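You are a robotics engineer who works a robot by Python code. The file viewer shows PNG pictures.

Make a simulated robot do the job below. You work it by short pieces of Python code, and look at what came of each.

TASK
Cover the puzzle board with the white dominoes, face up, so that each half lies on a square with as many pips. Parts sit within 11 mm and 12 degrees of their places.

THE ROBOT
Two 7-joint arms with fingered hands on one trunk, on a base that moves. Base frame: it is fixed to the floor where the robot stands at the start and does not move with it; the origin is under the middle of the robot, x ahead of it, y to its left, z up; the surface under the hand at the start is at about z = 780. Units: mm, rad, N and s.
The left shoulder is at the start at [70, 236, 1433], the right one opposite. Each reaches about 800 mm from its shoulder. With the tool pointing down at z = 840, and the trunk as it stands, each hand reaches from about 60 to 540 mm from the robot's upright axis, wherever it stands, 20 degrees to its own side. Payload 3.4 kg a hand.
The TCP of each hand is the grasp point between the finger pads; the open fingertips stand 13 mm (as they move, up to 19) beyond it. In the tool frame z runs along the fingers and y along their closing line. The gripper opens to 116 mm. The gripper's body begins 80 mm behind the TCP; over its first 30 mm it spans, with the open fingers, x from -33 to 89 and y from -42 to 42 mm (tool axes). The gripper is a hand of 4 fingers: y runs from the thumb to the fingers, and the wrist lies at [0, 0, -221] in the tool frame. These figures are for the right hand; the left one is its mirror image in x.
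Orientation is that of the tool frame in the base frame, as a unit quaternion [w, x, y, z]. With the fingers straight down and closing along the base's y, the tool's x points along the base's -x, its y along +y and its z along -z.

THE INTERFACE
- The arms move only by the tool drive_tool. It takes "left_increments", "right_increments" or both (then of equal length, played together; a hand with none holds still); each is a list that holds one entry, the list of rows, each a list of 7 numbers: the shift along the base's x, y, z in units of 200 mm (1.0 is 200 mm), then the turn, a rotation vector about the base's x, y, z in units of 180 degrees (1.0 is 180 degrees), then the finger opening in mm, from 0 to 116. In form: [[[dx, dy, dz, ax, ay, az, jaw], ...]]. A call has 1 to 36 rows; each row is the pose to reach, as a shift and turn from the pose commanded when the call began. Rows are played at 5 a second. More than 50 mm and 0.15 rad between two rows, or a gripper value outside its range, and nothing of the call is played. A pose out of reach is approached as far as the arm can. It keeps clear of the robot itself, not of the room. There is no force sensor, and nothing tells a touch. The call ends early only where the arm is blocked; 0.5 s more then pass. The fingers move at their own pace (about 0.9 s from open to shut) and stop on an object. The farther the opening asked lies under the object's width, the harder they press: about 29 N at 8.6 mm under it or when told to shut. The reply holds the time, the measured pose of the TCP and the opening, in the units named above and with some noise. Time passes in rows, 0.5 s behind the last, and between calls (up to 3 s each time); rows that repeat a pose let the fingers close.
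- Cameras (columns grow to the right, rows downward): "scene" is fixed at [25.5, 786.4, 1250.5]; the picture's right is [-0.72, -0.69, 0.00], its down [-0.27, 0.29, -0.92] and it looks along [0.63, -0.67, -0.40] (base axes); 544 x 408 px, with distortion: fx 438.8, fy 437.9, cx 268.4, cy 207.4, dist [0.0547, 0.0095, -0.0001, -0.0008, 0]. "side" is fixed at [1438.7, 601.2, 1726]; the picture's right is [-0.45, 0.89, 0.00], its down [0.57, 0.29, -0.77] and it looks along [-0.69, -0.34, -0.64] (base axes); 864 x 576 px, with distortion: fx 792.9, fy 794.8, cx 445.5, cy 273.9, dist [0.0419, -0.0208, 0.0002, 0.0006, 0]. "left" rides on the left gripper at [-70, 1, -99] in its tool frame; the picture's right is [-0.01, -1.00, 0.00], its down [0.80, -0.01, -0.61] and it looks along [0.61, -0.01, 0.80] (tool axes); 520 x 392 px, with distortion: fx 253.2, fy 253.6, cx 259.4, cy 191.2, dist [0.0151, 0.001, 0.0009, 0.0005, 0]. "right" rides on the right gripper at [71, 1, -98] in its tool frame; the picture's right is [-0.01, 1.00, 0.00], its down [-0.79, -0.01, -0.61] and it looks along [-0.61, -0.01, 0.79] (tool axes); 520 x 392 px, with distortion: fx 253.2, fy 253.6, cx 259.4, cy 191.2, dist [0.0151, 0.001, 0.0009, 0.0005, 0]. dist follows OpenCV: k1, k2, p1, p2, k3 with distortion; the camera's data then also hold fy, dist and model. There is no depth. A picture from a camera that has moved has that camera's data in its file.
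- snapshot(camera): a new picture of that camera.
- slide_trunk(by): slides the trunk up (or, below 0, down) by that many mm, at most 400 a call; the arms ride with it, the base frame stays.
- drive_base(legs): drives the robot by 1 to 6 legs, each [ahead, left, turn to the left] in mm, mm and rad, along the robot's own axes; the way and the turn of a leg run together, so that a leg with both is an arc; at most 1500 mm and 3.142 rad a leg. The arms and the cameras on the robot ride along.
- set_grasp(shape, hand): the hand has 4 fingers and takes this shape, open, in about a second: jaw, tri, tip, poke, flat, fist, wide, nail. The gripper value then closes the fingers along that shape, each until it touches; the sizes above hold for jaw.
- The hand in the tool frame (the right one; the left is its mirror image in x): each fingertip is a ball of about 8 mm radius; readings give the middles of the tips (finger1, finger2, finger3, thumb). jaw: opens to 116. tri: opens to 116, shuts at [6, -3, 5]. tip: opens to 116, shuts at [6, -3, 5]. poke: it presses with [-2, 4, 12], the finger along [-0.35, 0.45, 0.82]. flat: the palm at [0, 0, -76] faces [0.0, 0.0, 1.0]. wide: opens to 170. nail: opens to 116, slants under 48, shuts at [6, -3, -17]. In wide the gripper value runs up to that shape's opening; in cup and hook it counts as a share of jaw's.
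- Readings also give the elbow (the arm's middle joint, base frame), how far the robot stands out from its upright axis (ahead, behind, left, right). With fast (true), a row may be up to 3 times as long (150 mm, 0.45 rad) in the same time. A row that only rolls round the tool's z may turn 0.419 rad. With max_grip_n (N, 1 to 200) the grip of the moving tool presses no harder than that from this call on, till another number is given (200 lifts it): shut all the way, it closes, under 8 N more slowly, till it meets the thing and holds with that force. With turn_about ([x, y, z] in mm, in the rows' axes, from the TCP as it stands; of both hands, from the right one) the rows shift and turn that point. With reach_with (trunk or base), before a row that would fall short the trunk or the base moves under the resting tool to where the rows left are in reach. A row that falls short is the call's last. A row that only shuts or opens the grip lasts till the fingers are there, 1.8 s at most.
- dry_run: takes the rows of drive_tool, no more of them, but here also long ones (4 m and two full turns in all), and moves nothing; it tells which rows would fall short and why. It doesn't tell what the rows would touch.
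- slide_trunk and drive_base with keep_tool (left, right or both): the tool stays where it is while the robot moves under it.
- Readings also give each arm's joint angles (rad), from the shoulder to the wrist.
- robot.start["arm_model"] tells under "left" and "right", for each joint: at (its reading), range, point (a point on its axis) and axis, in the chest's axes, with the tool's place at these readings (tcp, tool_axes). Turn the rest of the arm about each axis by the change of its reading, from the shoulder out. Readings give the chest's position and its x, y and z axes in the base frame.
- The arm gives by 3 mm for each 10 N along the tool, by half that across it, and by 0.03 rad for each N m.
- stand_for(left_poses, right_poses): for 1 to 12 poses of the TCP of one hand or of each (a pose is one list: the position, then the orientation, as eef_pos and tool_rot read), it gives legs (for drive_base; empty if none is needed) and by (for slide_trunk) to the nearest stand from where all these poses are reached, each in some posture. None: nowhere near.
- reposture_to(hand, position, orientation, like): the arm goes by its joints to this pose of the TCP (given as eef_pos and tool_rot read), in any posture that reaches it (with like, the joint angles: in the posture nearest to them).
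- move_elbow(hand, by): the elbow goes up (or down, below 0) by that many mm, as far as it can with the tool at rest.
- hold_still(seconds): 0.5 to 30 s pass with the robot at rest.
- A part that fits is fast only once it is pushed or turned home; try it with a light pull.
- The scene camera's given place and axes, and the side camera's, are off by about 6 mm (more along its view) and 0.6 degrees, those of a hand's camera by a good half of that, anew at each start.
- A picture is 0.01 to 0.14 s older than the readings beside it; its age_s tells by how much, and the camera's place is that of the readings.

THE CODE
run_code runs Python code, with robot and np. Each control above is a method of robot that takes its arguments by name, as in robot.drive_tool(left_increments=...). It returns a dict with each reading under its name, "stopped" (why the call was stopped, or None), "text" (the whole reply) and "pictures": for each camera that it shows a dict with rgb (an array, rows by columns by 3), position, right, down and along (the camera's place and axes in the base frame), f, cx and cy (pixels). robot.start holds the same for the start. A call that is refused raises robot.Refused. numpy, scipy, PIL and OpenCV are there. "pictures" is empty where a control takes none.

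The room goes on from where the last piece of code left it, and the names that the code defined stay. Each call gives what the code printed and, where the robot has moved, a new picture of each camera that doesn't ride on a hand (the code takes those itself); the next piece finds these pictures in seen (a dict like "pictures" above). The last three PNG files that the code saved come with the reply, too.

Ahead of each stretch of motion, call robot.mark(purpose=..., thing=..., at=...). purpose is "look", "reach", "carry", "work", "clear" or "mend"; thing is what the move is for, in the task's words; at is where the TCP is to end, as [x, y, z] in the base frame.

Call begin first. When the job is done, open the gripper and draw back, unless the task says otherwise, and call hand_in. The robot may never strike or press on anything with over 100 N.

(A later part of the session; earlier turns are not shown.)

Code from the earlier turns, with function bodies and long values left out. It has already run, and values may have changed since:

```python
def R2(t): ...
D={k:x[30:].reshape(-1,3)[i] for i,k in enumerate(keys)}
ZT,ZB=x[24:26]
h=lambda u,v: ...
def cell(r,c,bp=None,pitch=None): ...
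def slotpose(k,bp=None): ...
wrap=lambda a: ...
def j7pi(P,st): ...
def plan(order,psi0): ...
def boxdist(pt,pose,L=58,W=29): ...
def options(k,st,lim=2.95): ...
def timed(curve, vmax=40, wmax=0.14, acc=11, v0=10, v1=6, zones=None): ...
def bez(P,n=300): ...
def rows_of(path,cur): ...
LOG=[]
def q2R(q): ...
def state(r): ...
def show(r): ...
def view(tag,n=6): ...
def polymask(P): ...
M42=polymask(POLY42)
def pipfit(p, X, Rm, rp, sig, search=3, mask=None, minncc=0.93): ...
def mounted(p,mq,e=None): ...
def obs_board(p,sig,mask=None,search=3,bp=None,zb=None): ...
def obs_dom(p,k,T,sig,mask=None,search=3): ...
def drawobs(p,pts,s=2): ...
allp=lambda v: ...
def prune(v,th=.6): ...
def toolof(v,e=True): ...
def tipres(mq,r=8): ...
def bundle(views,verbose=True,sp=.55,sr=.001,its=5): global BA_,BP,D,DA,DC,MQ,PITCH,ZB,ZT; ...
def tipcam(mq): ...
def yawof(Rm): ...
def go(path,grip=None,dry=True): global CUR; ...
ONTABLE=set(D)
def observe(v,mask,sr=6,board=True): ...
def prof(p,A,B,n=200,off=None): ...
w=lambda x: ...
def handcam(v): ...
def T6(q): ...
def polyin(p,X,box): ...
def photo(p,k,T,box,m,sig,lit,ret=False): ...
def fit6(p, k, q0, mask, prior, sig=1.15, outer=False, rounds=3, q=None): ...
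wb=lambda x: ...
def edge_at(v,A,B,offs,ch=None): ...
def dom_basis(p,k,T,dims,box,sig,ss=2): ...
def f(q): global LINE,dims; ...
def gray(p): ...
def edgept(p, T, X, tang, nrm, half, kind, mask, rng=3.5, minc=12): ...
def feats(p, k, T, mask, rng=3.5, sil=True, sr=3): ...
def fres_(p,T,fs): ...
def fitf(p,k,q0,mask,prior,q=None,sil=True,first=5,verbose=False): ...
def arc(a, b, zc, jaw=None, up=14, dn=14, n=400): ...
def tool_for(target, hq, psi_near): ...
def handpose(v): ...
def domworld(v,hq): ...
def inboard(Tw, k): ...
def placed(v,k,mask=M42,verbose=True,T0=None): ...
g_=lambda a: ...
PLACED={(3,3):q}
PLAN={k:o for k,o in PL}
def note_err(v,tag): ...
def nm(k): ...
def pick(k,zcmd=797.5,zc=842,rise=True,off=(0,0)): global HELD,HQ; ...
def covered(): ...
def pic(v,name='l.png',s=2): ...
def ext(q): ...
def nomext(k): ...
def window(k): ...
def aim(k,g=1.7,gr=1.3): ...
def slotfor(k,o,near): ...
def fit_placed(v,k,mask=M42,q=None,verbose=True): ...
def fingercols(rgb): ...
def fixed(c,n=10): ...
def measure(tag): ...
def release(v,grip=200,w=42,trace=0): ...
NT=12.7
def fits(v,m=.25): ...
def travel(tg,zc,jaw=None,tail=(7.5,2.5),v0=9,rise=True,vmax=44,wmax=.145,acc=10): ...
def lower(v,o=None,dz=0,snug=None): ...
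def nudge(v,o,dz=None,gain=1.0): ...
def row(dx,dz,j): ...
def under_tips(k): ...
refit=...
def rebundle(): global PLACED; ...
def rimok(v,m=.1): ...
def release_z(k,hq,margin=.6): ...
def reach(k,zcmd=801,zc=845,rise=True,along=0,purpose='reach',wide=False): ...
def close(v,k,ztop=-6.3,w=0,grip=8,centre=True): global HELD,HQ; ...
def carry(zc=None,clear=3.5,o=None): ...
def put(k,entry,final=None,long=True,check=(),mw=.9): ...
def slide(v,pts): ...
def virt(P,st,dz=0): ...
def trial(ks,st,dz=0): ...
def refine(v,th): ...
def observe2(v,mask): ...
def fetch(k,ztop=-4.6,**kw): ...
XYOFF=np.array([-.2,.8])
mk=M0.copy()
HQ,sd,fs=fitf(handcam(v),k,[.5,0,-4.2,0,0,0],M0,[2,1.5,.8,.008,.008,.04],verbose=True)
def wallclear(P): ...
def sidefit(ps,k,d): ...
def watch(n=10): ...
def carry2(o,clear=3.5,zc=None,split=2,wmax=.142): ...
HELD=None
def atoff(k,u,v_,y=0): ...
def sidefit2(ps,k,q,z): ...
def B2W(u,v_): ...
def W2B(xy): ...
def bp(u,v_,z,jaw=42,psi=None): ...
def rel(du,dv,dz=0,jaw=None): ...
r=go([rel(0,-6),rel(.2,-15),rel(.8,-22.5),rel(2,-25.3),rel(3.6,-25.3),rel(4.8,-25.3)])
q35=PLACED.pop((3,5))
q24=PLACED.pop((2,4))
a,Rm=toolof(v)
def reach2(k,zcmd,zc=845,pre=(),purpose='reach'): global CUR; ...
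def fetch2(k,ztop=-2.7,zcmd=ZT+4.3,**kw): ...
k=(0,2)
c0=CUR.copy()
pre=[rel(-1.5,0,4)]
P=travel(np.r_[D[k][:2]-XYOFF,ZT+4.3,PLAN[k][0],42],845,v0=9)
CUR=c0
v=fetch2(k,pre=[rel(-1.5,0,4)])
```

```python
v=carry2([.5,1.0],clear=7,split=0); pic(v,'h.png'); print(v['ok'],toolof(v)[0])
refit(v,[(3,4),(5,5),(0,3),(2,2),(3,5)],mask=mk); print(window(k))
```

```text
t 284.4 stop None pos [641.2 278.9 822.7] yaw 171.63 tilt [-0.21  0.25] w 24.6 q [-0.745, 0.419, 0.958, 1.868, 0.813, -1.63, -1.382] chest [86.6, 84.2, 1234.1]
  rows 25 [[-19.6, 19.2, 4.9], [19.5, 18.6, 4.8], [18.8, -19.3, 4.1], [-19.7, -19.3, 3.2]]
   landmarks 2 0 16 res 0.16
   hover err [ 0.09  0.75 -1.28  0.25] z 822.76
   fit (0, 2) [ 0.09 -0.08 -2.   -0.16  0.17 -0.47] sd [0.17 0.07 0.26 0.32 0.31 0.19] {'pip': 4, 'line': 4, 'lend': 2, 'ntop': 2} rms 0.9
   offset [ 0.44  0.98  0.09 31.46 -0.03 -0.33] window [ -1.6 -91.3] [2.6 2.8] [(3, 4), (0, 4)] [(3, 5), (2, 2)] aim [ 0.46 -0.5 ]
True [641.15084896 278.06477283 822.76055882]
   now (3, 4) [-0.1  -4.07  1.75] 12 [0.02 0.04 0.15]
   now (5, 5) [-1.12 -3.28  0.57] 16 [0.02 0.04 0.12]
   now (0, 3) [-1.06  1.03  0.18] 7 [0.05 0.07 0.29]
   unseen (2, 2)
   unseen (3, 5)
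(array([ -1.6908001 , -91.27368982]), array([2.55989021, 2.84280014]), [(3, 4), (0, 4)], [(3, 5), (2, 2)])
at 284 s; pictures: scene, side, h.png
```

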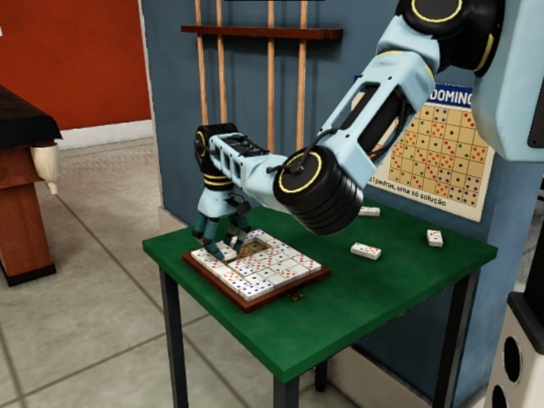

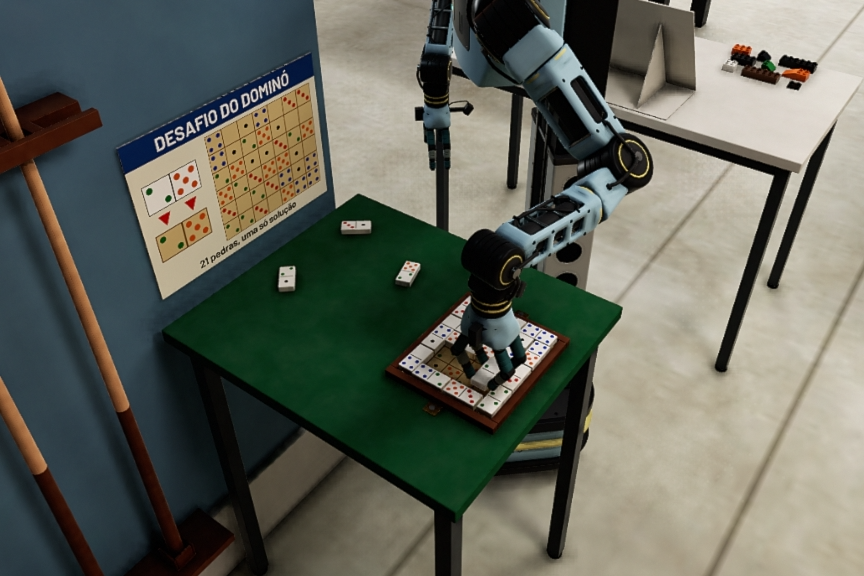

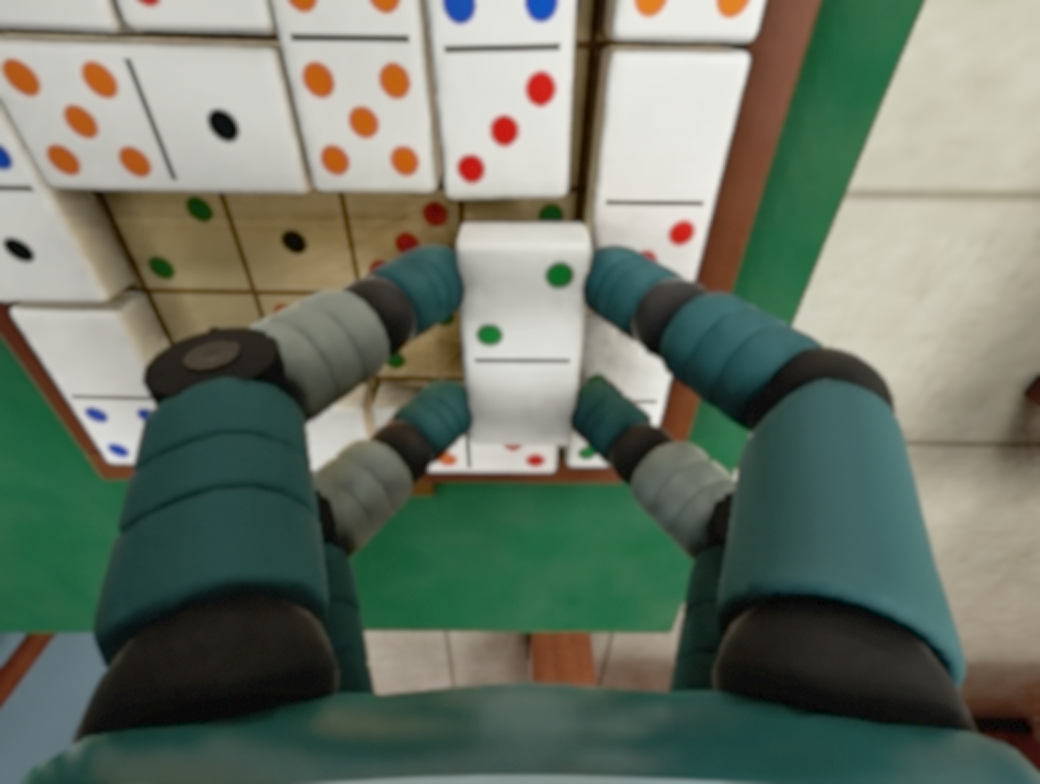

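```python
v=slide(v,[(.45,.9,819.6),(.45,.9,817.4)]); pic(v,'d.png'); print(v['ok'],toolof(v)[0],LOG[-1]['left_fingertips'])
def good(v,aim_,tol=(.8,.9)):
    z=toolof(v)[0][2]
    return v['ok'] and abs(v['o'][0]-aim_[0])<tol[0] and abs(v['o'][1]-aim_[1])<tol[1] and abs(v['o'][2])<.6 and 816.9<z<818.3
if good(v,(.45,.7)):
    v=release(v); pic(v,'r.png')
```

```text
t 285.2 stop None pos [641.8 279.4 817.8] yaw 171.62 tilt [-0.22  0.13] w 24.6 q [-0.742, 0.421, 0.949, 1.852, 0.81, -1.618, -1.388] chest [86.6, 84.2, 1234.1]
   landmarks 3 0 18 res 0.16
   down err [ 1.08  1.49 -0.25  0.34] z 818.43
   fit (0, 2) [ 0.1  -0.08 -1.99 -0.16  0.16 -0.47] sd [0.17 0.07 0.26 0.31 0.31 0.19] {'pip': 4, 'line': 4, 'lend': 2, 'ntop': 3} rms 0.9
   offset [ 1.31  1.79  0.08 27.14 -0.09 -0.28] window [ -1.7 -91.3] [2.6 2.8] [(3, 4), (0, 4)] [(3, 5), (2, 2)] aim [ 0.43 -0.5 ]
True [642.13433414 278.73401953 818.43034356] [[-19.6, 19.2, 4.9], [19.5, 18.6, 4.8], [18.8, -19.3, 4.1], [-19.7, -19.3, 3.2]]
at 285 s; pictures: scene, side, d.png
```

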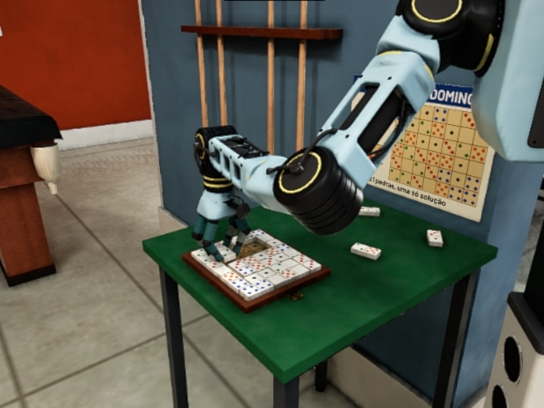

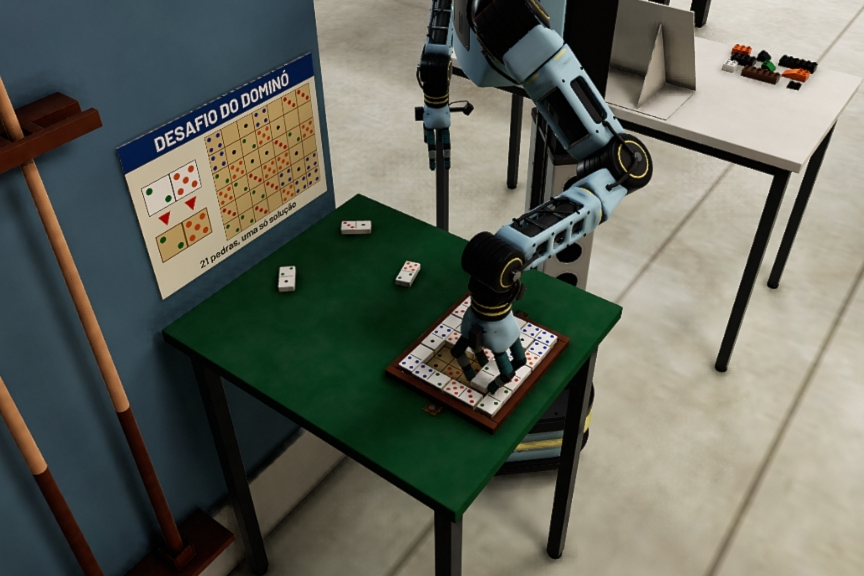

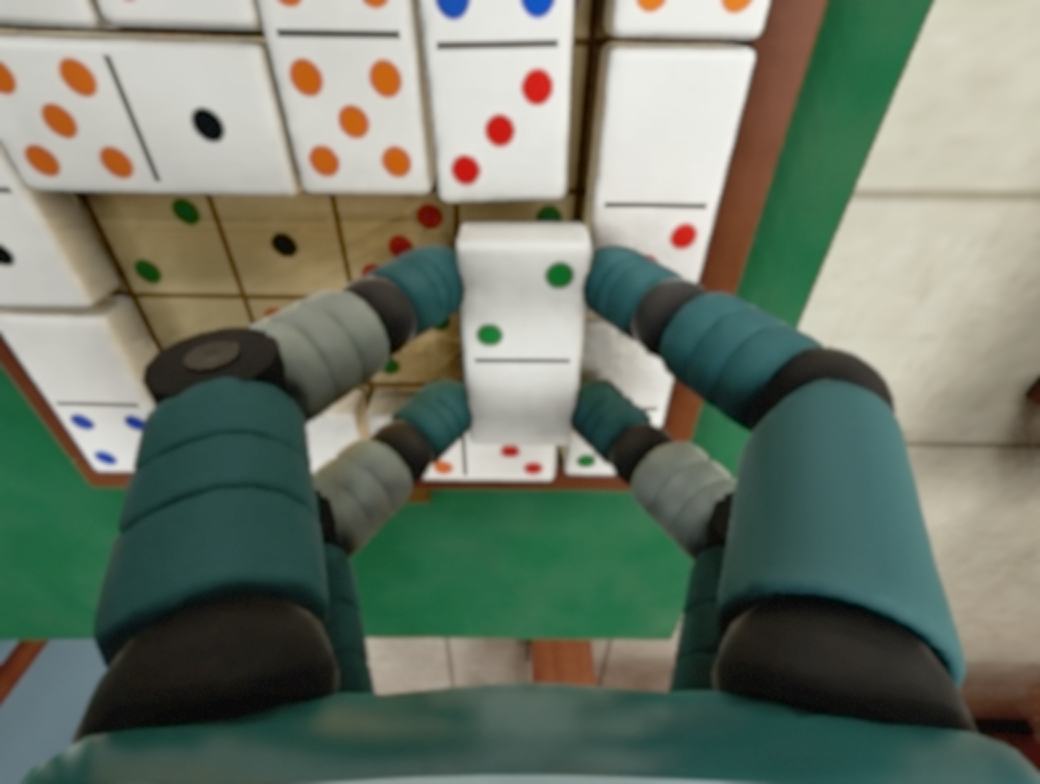

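```python
v=nudge(v,[.4,.9],dz=-1.0); print(v['ok'],toolof(v)[0],LOG[-1]['left_fingertips'])
if good(v,(.45,.8)):
    v=release(v); pic(v,'r.png')
```

```text
t 286.0 stop None pos [641.1 279.5 815.7] yaw 171.17 tilt [-0.1   0.24] w 24.4 q [-0.744, 0.419, 0.944, 1.854, 0.808, -1.613, -1.393] chest [86.6, 84.2, 1234.1]
   landmarks 2 0 19 res 0.12
   nudge err [ 1.46  1.39 -0.87 -0.07] z 816.80
   fit (0, 2) [ 0.08 -0.09 -2.01 -0.14  0.15 -0.48] sd [0.17 0.07 0.26 0.32 0.3  0.19] {'pip': 4, 'line': 4, 'lend': 2, 'ntop': 3} rms 0.9
   offset [ 0.82  0.86 -0.41 25.5  -0.16 -0.27] window [ -1.7 -91.3] [2.6 2.8] [(3, 4), (0, 4)] [(3, 5), (2, 2)] aim [ 0.43 -0.5 ]
True [641.4766054  277.89278087 816.8022979 ] [[-19.6, 19.2, 4.9], [19.5, 18.6, 4.8], [18.8, -19.3, 4.1], [-19.7, -19.3, 3.2]]
at 286 s; pictures: scene, side
```

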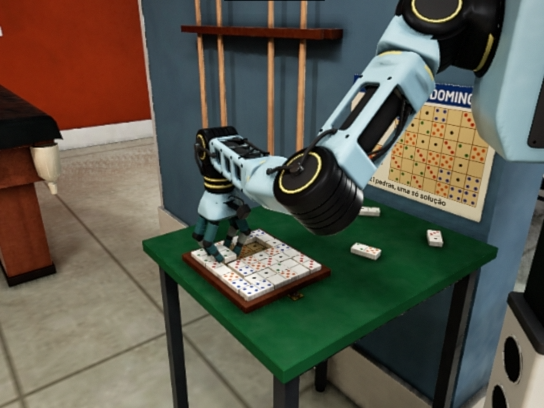

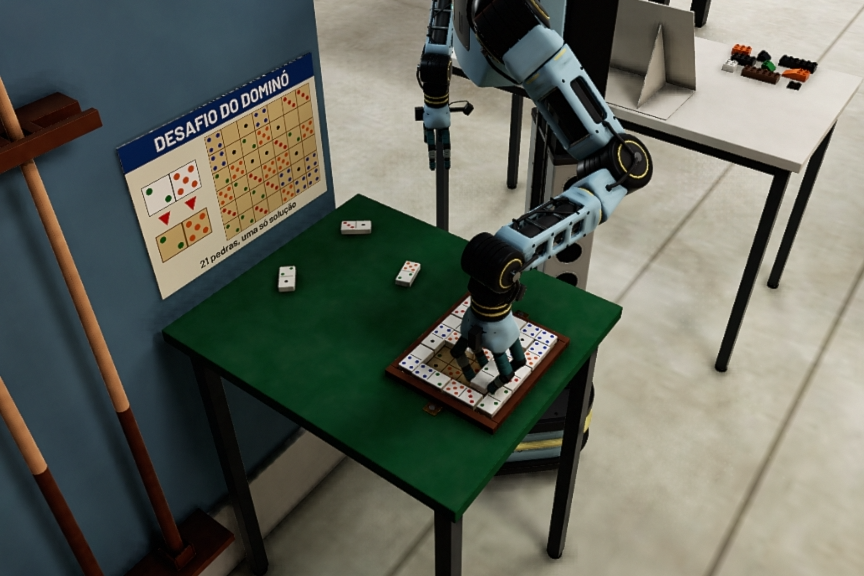

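```python
v=release(v); pic(v,'r.png'); refit(v,[(3,4),(5,5),(0,3),(1,5),(3,5)])
for kk in [(1,2),(1,3),(2,5)]:
    lo,hi,wl,wh=window(kk); print(kk,np.round(lo,1),np.round(hi,1),wl,wh)
```

```text
t 286.9 stop None pos [640.9 279.4 815.7] yaw 171.17 tilt [-0.11  0.12] w 42.5 q [-0.744, 0.419, 0.944, 1.854, 0.808, -1.614, -1.393] chest [86.6, 84.2, 1234.1]
   [[-18.9, 28.9, 4.1], [19.0, 28.8, 3.6], [18.3, -29.0, 5.6], [-19.0, -28.1, 4.4]]
   landmarks 5 0 18 res 0.13
   rel err [ 1.23  1.16 -0.8  -0.06] z 816.88
   fit (0, 2) [641.79 277.54 802.3   -0.37  -0.12 170.46] sd [0.29 0.1  0.48 0.8  0.67 0.34] {'pip': 4, 'line': 4, 'lend': 2, 'ntop': 3} rms 0.7
   LAID (0, 2) [ 1.26  0.4  -0.55 13.01 -0.18  0.34] moved [ 0.44 -0.45 -0.14]
   flat [ 1.36  0.47 -0.45 12.76 -0.01  0.  ]
   now (3, 4) [-0.06 -4.09  1.8 ] 12 [0.02 0.04 0.15]
   now (5, 5) [-1.08 -3.25  0.48] 16 [0.02 0.05 0.11]
   now (0, 3) [-1.08  0.93  0.1 ] 6 [0.05 0.1  0.27]
   now (1, 5) [-0.33 -2.01  0.18] 19 [0.03 0.09 0.08]
   now (3, 5) [ 1.15 -0.47 -0.19] 14 [0.13 0.04 0.23]
(1, 2) [-2.2 -1.3] [ 2.8 62.2] [(1, 5), (0, 4)] [(2, 4), (0, 2)]
(1, 3) [ -2.2 -32.1] [32.8  2.2] [(1, 5), (1, 4)] [(2, 4), (0, 2)]
(2, 5) [-32.2 -31.3] [2.8 2.2] [(1, 5), (0, 4)] [(2, 4), (0, 2)]
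at 287 s; pictures: scene, side, r.png
```

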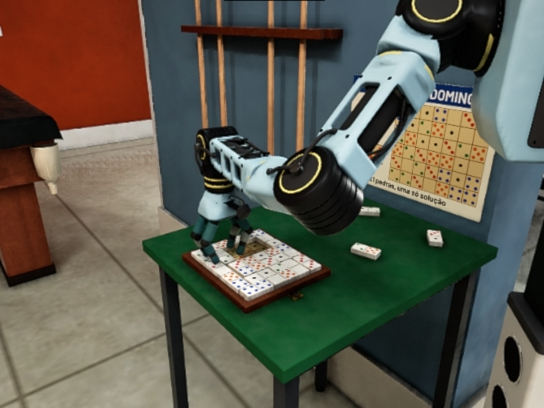

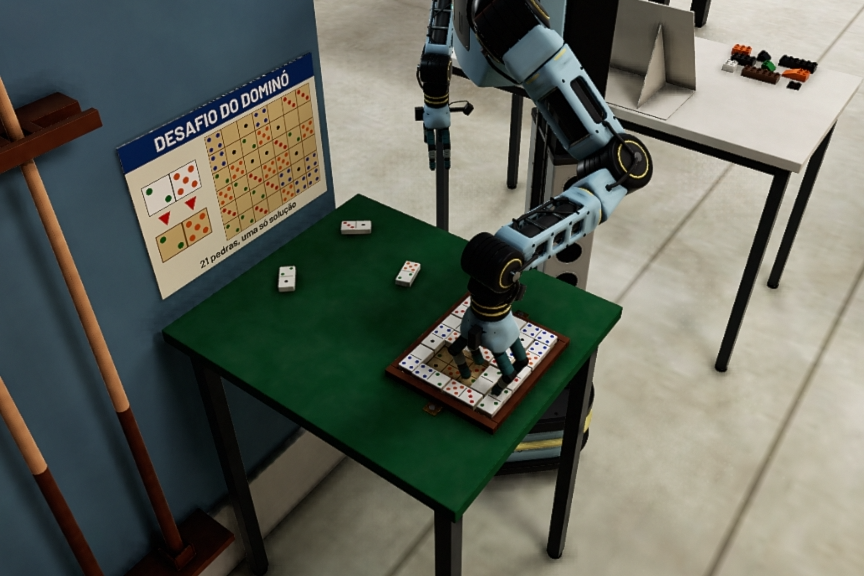

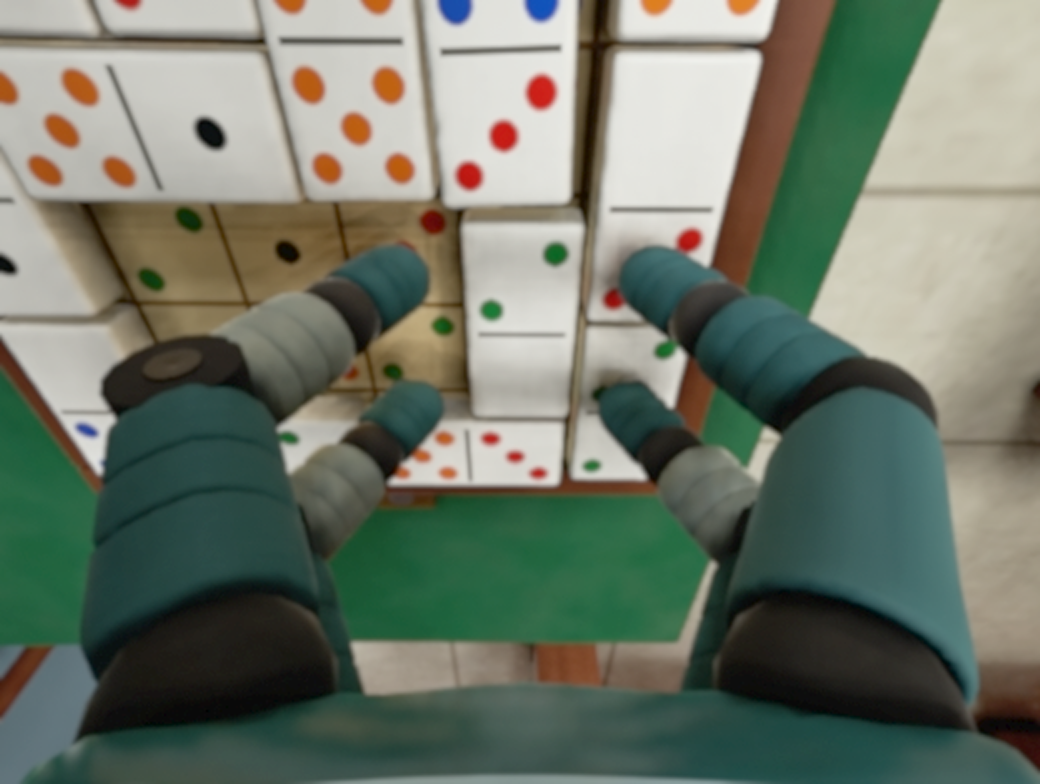

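```python
PLACED[(3,5)]=atoff((3,5),.65,-.45,-.15)
k=(1,2); v=fetch2(k); pic(v,'g.png'); print(HQ)
```

```text
[[44.7, 44.1, 827.2], [44.6, 33.2, 839.0], [44.3, 5.2, 842.8], [44.0, -32.4, 844.7], [43.6, -75.1, 845.0]] wall 15.0
t 290.9 stop None pos [ 566.9 -162.2  795.8] yaw -146.87 tilt [-0.03  0.11] w 42.1 q [0.298, 0.319, -0.246, 1.522, 0.375, -1.742, 0.204] chest [88.0, 81.2, 1233.8]
  rows 17
   landmarks 0 0 0 res 0.00
   at err [ 0.59 -0.94 -1.71  0.12] z 794.86
   fit (1, 2) [-0.12 -1.69 -3.08  0.02 -0.1  -0.26] sd [0.13 0.03 0.19 0.17 0.16 0.12] {'pip': 6, 'line': 4, 'lend': 2, 'ntop': 3, 'far': 3, 'side': 10} rms 0.8
t 293.0 stop None pos [ 566.7 -159.2  793.2] yaw -146.87 tilt [-0.03  0.11] w 26.4 q [0.291, 0.323, -0.244, 1.531, 0.377, -1.742, 0.204] chest [88.0, 81.2, 1233.8]
   [[-19.1, 19.0, 3.4], [18.3, 18.8, 4.3], [18.6, -20.7, 3.8], [-19.0, -20.0, 4.0]]
   landmarks 0 0 0 res 0.00
   grip err [ 1.01 -1.03 -1.88  0.08] z 794.31
   fit (1, 2) [ 0.12 -0.42 -1.71 -0.05 -0.38  0.01] sd [0.19 0.03 0.29 0.37 0.29 0.12] {'pip': 6, 'line': 4, 'lend': 2, 'ntop': 3, 'far': 3, 'side': 4} rms 0.9
[ 0.1167347  -0.41612068 -1.71342573 -0.00093483 -0.00655774  0.00014113]
at 293 s; pictures: scene, side, g.png
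```

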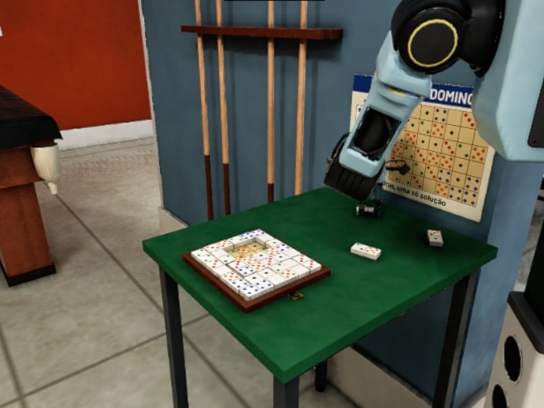

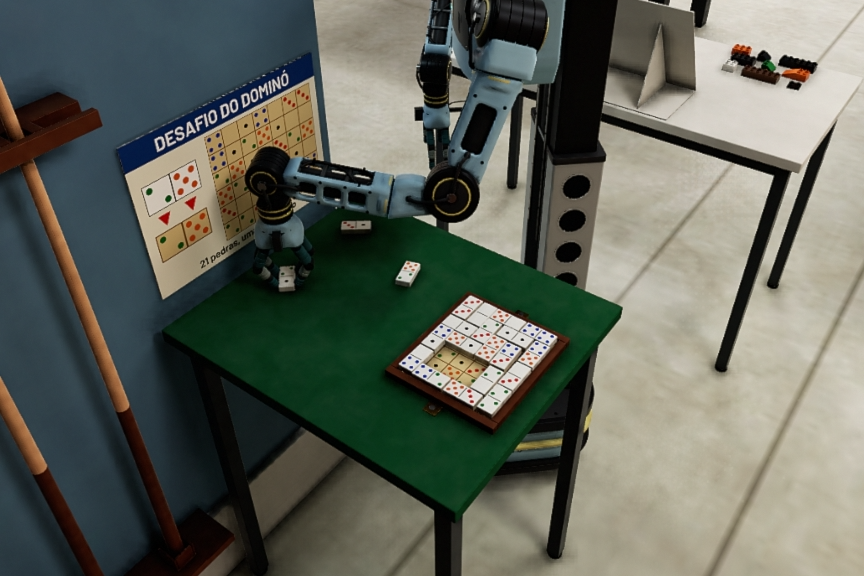

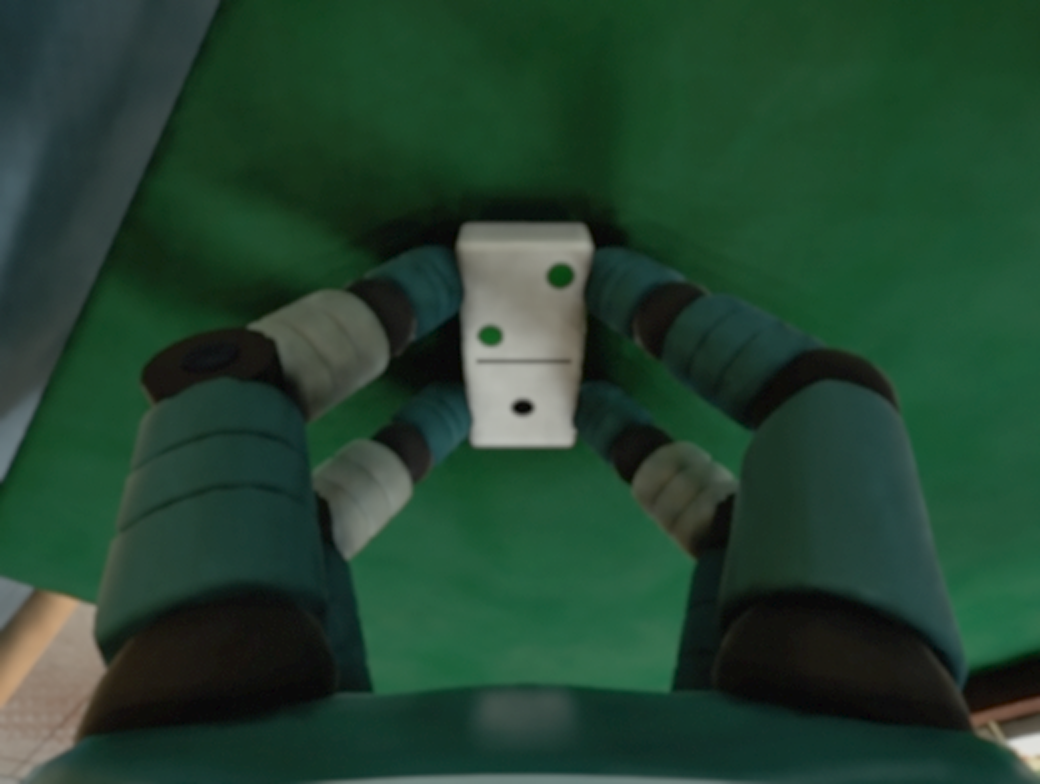

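```python
def carry3(o,clear=7,zc=None,wmax=.142):
    k=HELD; psi=PLAN[k][1]; sp=slotfor(k,np.array(o,float),psi+HQ[5]); t=tool_for(sp,HQ,psi)
    z=ZB+NT+clear+NT-HQ[2]; tg=np.r_[t[:2]-XYOFF,z,t[2],CUR[4]]
    P=travel(tg,zc or z+18,jaw=CUR[4],v0=7,vmax=34,wmax=wmax,acc=6); wc=wallclear(P); print('wall',wc[:8])
    assert wc.min()>8 and len(P)<=36
    robot.mark(purpose='carry',thing=nm(k),at=[round(t[0]),round(t[1]),817])
    r=go(P); print('  rows',len(P),r['left_fingertips'])
    return measure('hover')
v=carry3([-.3,-.2]); pic(v,'h.png'); print(v['ok'],toolof(v)[0])
refit(v,[(1,5),(1,4),(0,4),(2,4),(0,2)],mask=mk); print(window(k))
```

```text
wall [ 17.  17.  27.  53.  87. 125. 163. 201.]
t 297.9 stop None pos [627.6 187.6 824.2] yaw 171.17 tilt [ 0. -0.] w 26.5 q [-0.834, 0.625, 0.712, 2.005, 0.897, -1.525, -0.986] chest [86.5, 85.1, 1234.7]
  rows 18 [[-19.1, 19.0, 3.4], [18.3, 18.8, 4.3], [18.6, -20.7, 3.8], [-19.0, -20.0, 4.0]]
   landmarks 1 0 26 res 0.13
   hover err [ 0.8   0.16 -0.17  0.18] z 823.24
   fit (1, 2) [ 0.25 -0.38 -1.65 -0.11 -0.31  0.01] sd [0.16 0.04 0.24 0.3  0.26 0.1 ] {'pip': 6, 'line': 4, 'lend': 2, 'ntop': 1} rms 1.1
   offset [ 0.63 -0.69  0.18 32.29  0.26 -0.21] window [-2.2 -1.3] [ 2.8 62.2] [(1, 5), (0, 4)] [(2, 4), (0, 2)] aim [0.26 0.43]
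True [627.13126114 187.19098401 823.23595748]
   now (1, 5) [-0.3  -1.99  0.11] 18 [0.03 0.02 0.08]
   now (1, 4) [-1.42 -0.34  0.43] 14 [0.03 0.05 0.13]
   unseen (0, 4)
   unseen (2, 4)
   now (0, 2) [ 1.42  0.51 -0.38] 13 [0.07 0.1  0.23]
(array([-2.24944741, -1.27368982]), array([ 2.75331684, 62.31837783]), [(1, 5), (0, 4)], [(2, 4), (0, 2)])
at 298 s; pictures: scene, side, h.png
```

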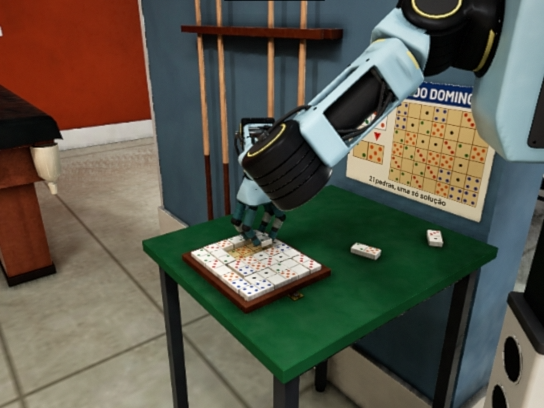

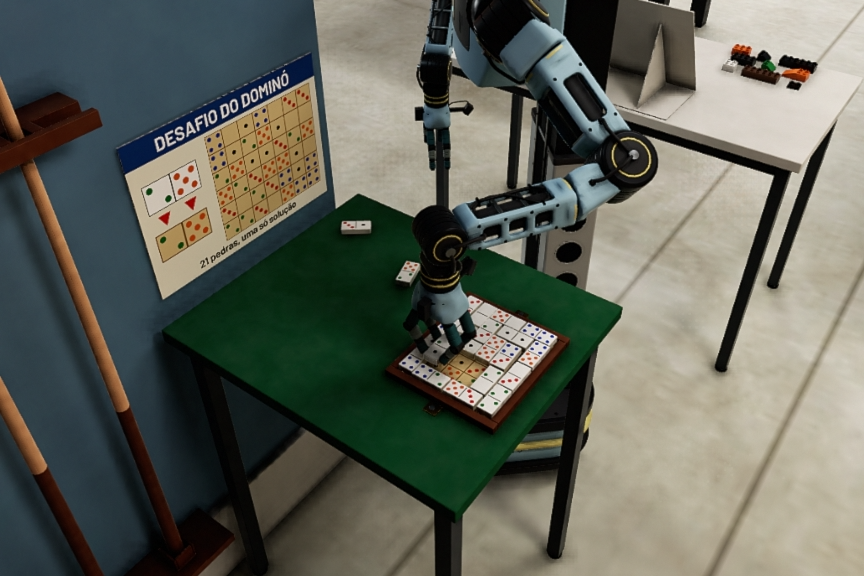

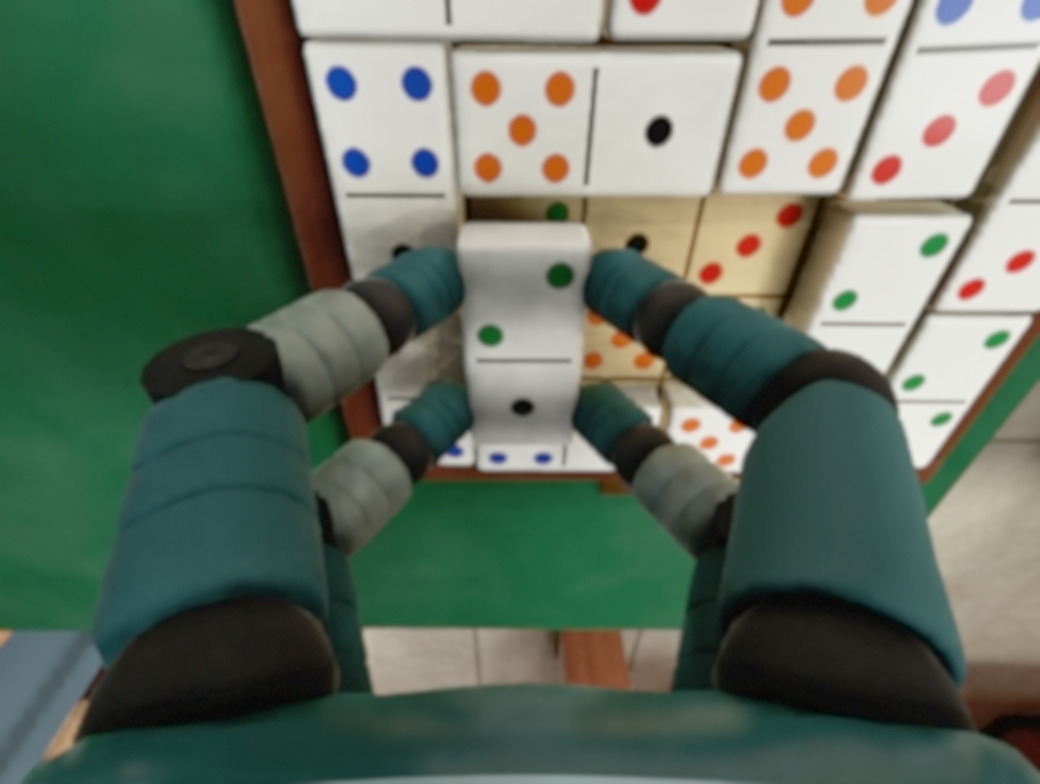

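```python
v=slide(v,[(-.1,0,819.8),(-.1,0,817.2)]); pic(v,'d.png'); print(v['ok'],toolof(v)[0],LOG[-1]['left_fingertips'])
def good(v,lo,hi,zr=(816.7,818.2)):
    z=toolof(v)[0][2]; o=v['o']
    return v['ok'] and (o[:2]>lo).all() and (o[:2]<hi).all() and abs(o[2])<.6 and zr[0]<z<zr[1]
if good(v,(-.8,-.15),(1.3,.9)):
    v=release(v); pic(v,'r.png')
```

```text
t 298.9 stop None pos [626.2 189.7 816.8] yaw 170.94 tilt [-0.11  0.01] w 26.3 q [-0.833, 0.623, 0.698, 1.99, 0.89, -1.508, -0.997] chest [86.4, 85.1, 1234.7]
   landmarks 3 0 25 res 0.14
   down err [ 1.15  0.62 -0.7   0.05] z 816.67
   fit (1, 2) [ 0.36 -0.39 -1.55 -0.11 -0.27 -0.04] sd [0.18 0.04 0.25 0.3  0.26 0.11] {'pip': 6, 'line': 4, 'lend': 2, 'ntop': 3} rms 1.3
   offset [ 0.06  0.53 -0.18 25.83  0.25 -0.28] window [-2.2 -1.3] [ 2.8 62.3] [(1, 5), (0, 4)] [(2, 4), (0, 2)] aim [0.25 0.43]
True [626.85733776 188.43899495 816.66991393] [[-19.1, 19.0, 3.4], [18.3, 18.8, 4.3], [18.6, -20.7, 3.8], [-19.0, -20.0, 4.0]]
at 299 s; pictures: scene, side, d.png
```

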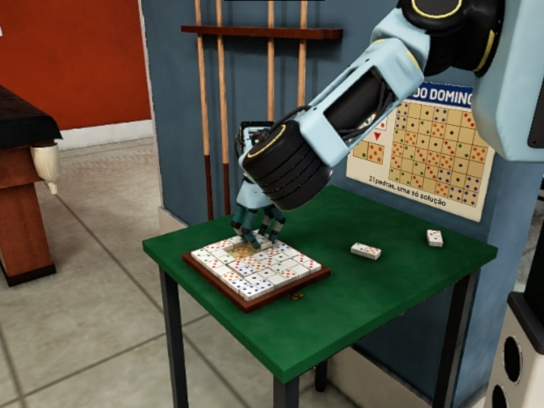

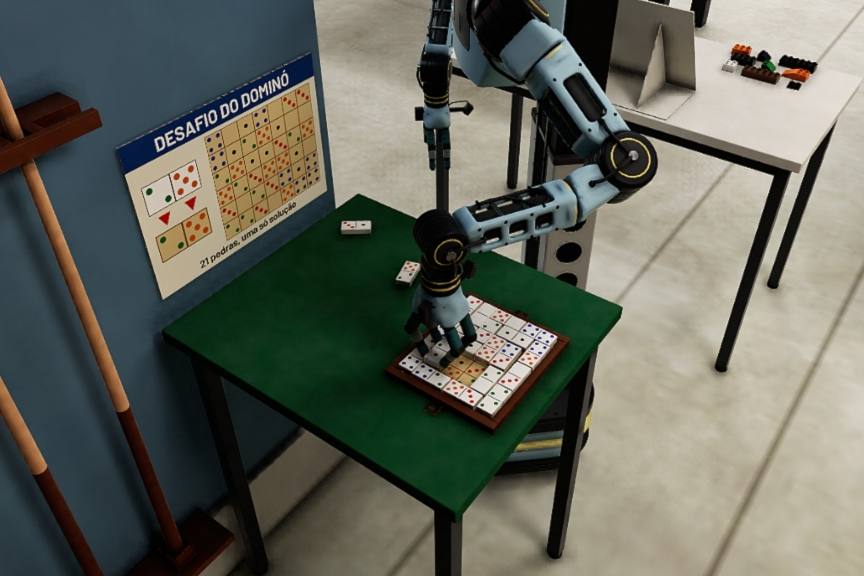

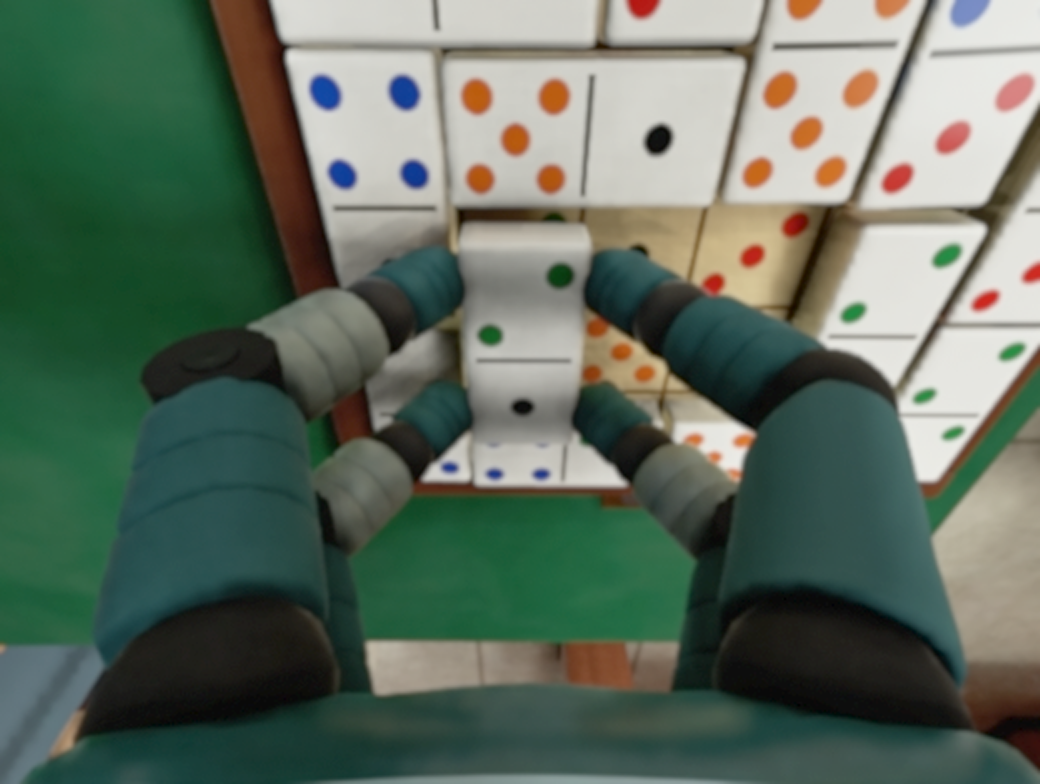

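```python
v=release(v); pic(v,'r.png'); refit(v,[(1,5),(1,4),(0,2),(5,5),(2,4)])
for kk in [(1,3),(2,5)]:
    lo,hi,wl,wh=window(kk); print(kk,np.round(lo,1),np.round(hi,1),wl,wh)
```

```text
t 299.9 stop None pos [626.3 189.6 816.9] yaw 170.94 tilt [ 0. -0.] w 42.7 q [-0.833, 0.623, 0.698, 1.99, 0.89, -1.508, -0.997] chest [86.4, 85.1, 1234.7]
   [[-18.1, 29.1, 4.0], [18.9, 28.5, 4.2], [19.4, -28.8, 3.7], [-19.1, -29.4, 4.3]]
   landmarks 3 0 28 res 0.18
   rel err [ 1.22  0.47 -0.52  0.07] z 816.85
   fit (1, 2) [625.83 189.14 801.83   0.32  -0.22 170.54] sd [0.34 0.04 0.58 0.65 0.63 0.16] {'pip': 6, 'line': 4, 'lend': 2, 'ntop': 3} rms 0.9
   LAID (1, 2) [-0.66  0.67 -0.48 12.54 -0.17 -0.35] moved [-0.72  0.14 -0.29]
   flat [-0.76  0.62 -0.49 12.68  0.   -0.  ]
   now (1, 5) [-0.25 -1.93  0.12] 18 [0.03 0.02 0.08]
   now (1, 4) [-1.32 -0.25  0.49] 14 [0.03 0.05 0.13]
   now (0, 2) [ 1.42  0.62 -0.34] 10 [0.07 0.1  0.23]
   now (5, 5) [-1.01 -3.19  0.65] 16 [0.02 0.06 0.12]
   now (2, 4) [ 1.06 -1.09  0.05] 15 [0.12 0.03 0.17]
(1, 3) [-2.2 -1.1] [32.6  2.4] [(1, 5), (1, 2)] [(3, 5), (0, 2)]
(2, 5) [-32.2  -1.1] [2.6 2.4] [(1, 5), (1, 2)] [(3, 5), (0, 2)]
at 300 s; pictures: scene, side, r.png
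```

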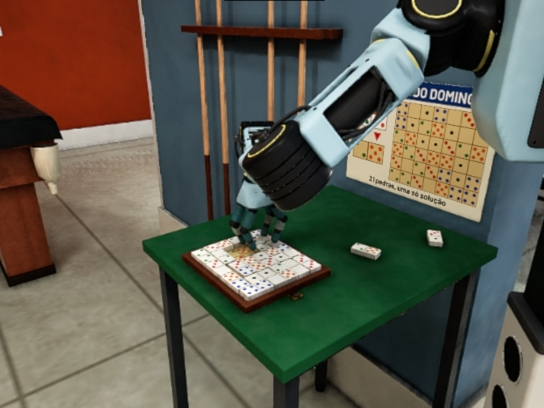

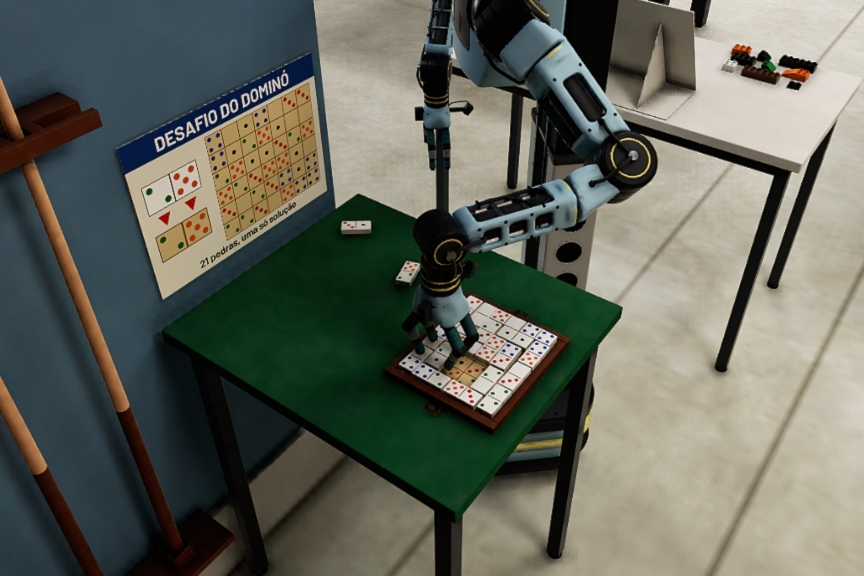

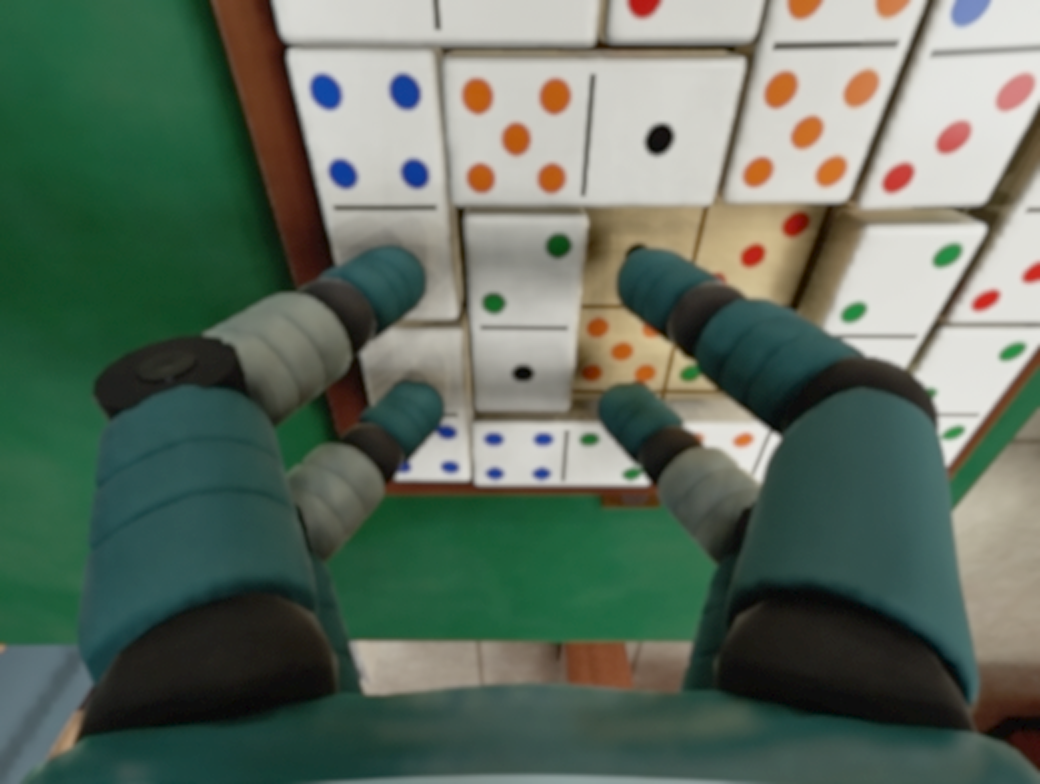

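```python
k=(1,3); v=fetch2(k,ztop=-3.0,zcmd=ZT+4.6); pic(v,'g.png'); print(HQ)
```

```text
[[44.4, -45.7, 827.0], [39.0, -55.4, 839.2], [25.0, -80.2, 843.1], [6.3, -113.7, 844.8], [-14.8, -151.2, 845.0]] wall 67.0
t 303.9 stop None pos [ 373.7 -131.4  795.6] yaw 119.23 tilt [0.06 0.1 ] w 42.9 q [0.138, 0.428, -0.733, 1.981, 0.415, -1.773, -0.826] chest [88.5, 83.1, 1233.3]
  rows 16
   landmarks 0 0 0 res 0.00
   at err [ 0.69 -0.76 -0.91  0.05] z 795.96
   fit (1, 3) [  2.    -0.14  -4.12  -0.    -0.01 179.95] sd [0.13 0.02 0.19 0.16 0.15 0.09] {'pip': 8, 'line': 4, 'lend': 2, 'ntop': 3, 'far': 3, 'side': 10} rms 0.6
t 305.4 stop None pos [ 373.6 -128.9  794.3] yaw 119.23 tilt [0.06 0.1 ] w 25.1 q [0.129, 0.435, -0.735, 1.986, 0.415, -1.768, -0.824] chest [88.6, 83.1, 1233.3]
   [[-18.2, 19.2, 4.6], [18.4, 19.5, 3.4], [19.3, -19.5, 4.3], [-19.7, -20.0, 3.5]]
   landmarks 0 0 0 res 0.00
   grip err [ 1.14 -0.18 -1.24  0.01] z 794.51
   fit (1, 3) [ -0.51   0.19  -1.77  -0.02  -0.67 179.41] sd [0.24 0.03 0.36 0.32 0.33 0.12] {'pip': 6, 'line': 4, 'lend': 2, 'ntop': 3, 'far': 3, 'side': 4} rms 0.6
[-0.50526073  0.18954456 -1.7661859  -0.00039642 -0.01165982  3.13100828]
at 305 s; pictures: scene, side, g.png
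```

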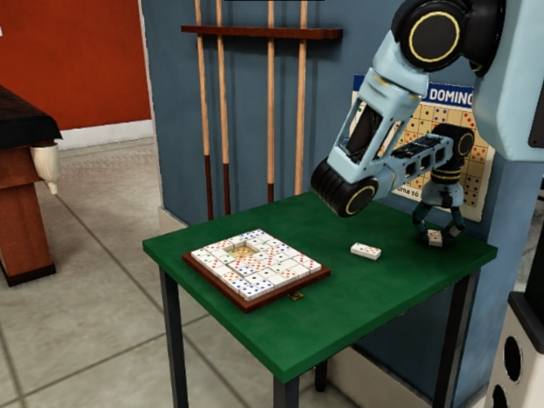

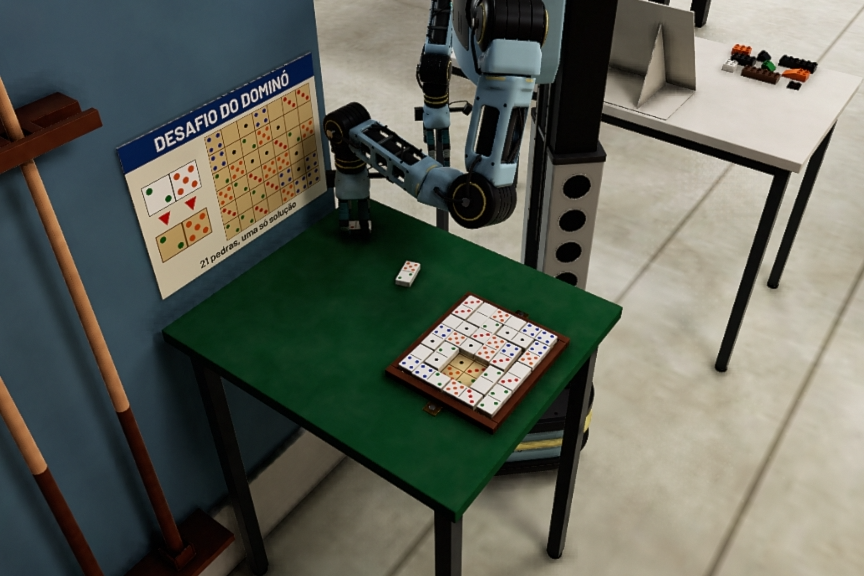

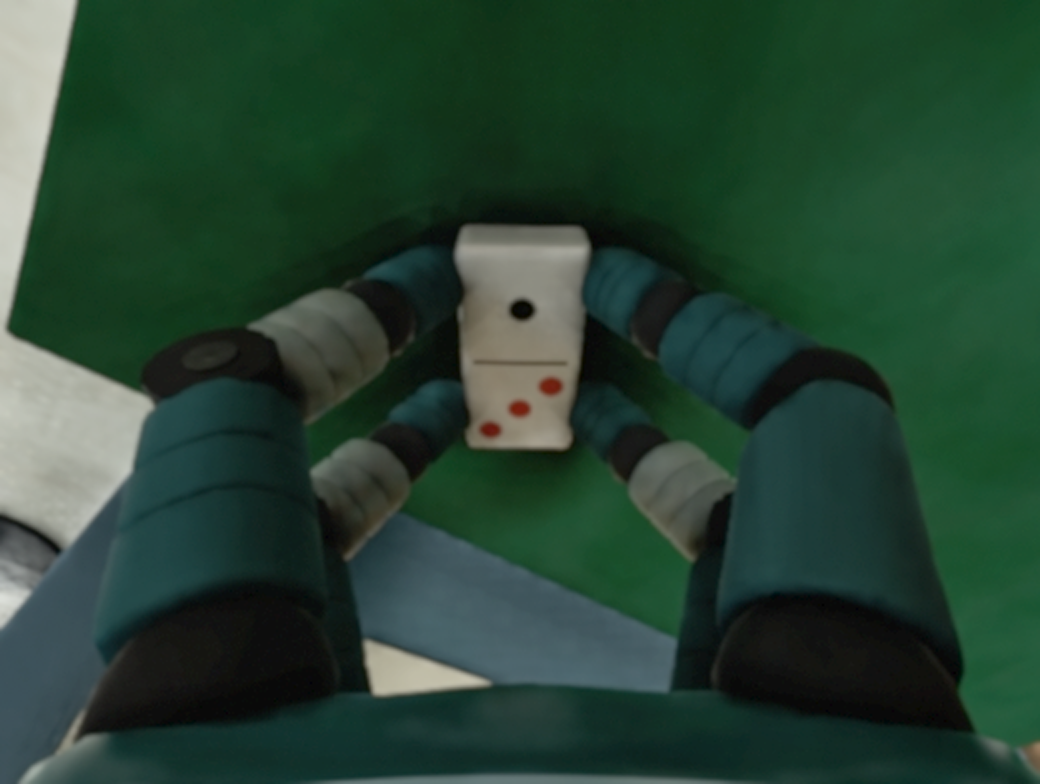

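```python
v=carry3([-.7,.6]); pic(v,'h.png'); print(v['ok'],toolof(v)[0])
refit(v,[(1,5),(1,2),(0,2),(5,5),(2,4),(3,5)],mask=mk); print(window(k))
```

```text
wall [ 68.  68.  76.  92. 112. 135. 159. 184.]
t 311.3 stop None pos [617.7 238.  822.7] yaw -98.60 tilt [ 0.15 -0.17] w 25.1 q [-0.625, 0.288, 0.913, 2.004, 0.66, -1.735, 0.209] chest [88.0, 84.2, 1231.8]
  rows 25 [[-18.2, 19.2, 4.6], [18.4, 19.5, 3.4], [19.3, -19.5, 4.3], [-19.7, -20.0, 3.5]]
   landmarks 0 0 34 res 0.20
   hover err [ 1.27  1.54 -0.69 -0.14] z 822.78
   fit (1, 3) [ -0.47   0.3   -1.75  -0.08  -0.75 179.43] sd [0.16 0.03 0.23 0.25 0.2  0.1 ] {'pip': 8, 'line': 4, 'lend': 2} rms 0.9
   offset [ 0.76  1.44 -0.12 31.73 -0.08  0.83] window [-2.2 -1.1] [32.6  2.4] [(1, 5), (1, 2)] [(3, 5), (0, 2)] aim [-0.49  0.66]
True [619.24476668 236.17831854 822.7773589 ]
   now (1, 5) [-0.34 -1.82  0.04] 15 [0.05 0.03 0.13]
   now (1, 2) [-0.87  0.71 -0.38] 12 [0.02 0.03 0.09]
   unseen (0, 2)
   unseen (5, 5)
   now (2, 4) [ 1.09 -1.   -0.15] 18 [0.06 0.02 0.08]
   unseen (3, 5)
(array([-2.3146768 , -1.09835428]), array([32.5777156 ,  2.44855367]), [(1, 5), (1, 2)], [(3, 5), (0, 2)])
at 311 s; pictures: scene, side, h.png
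```

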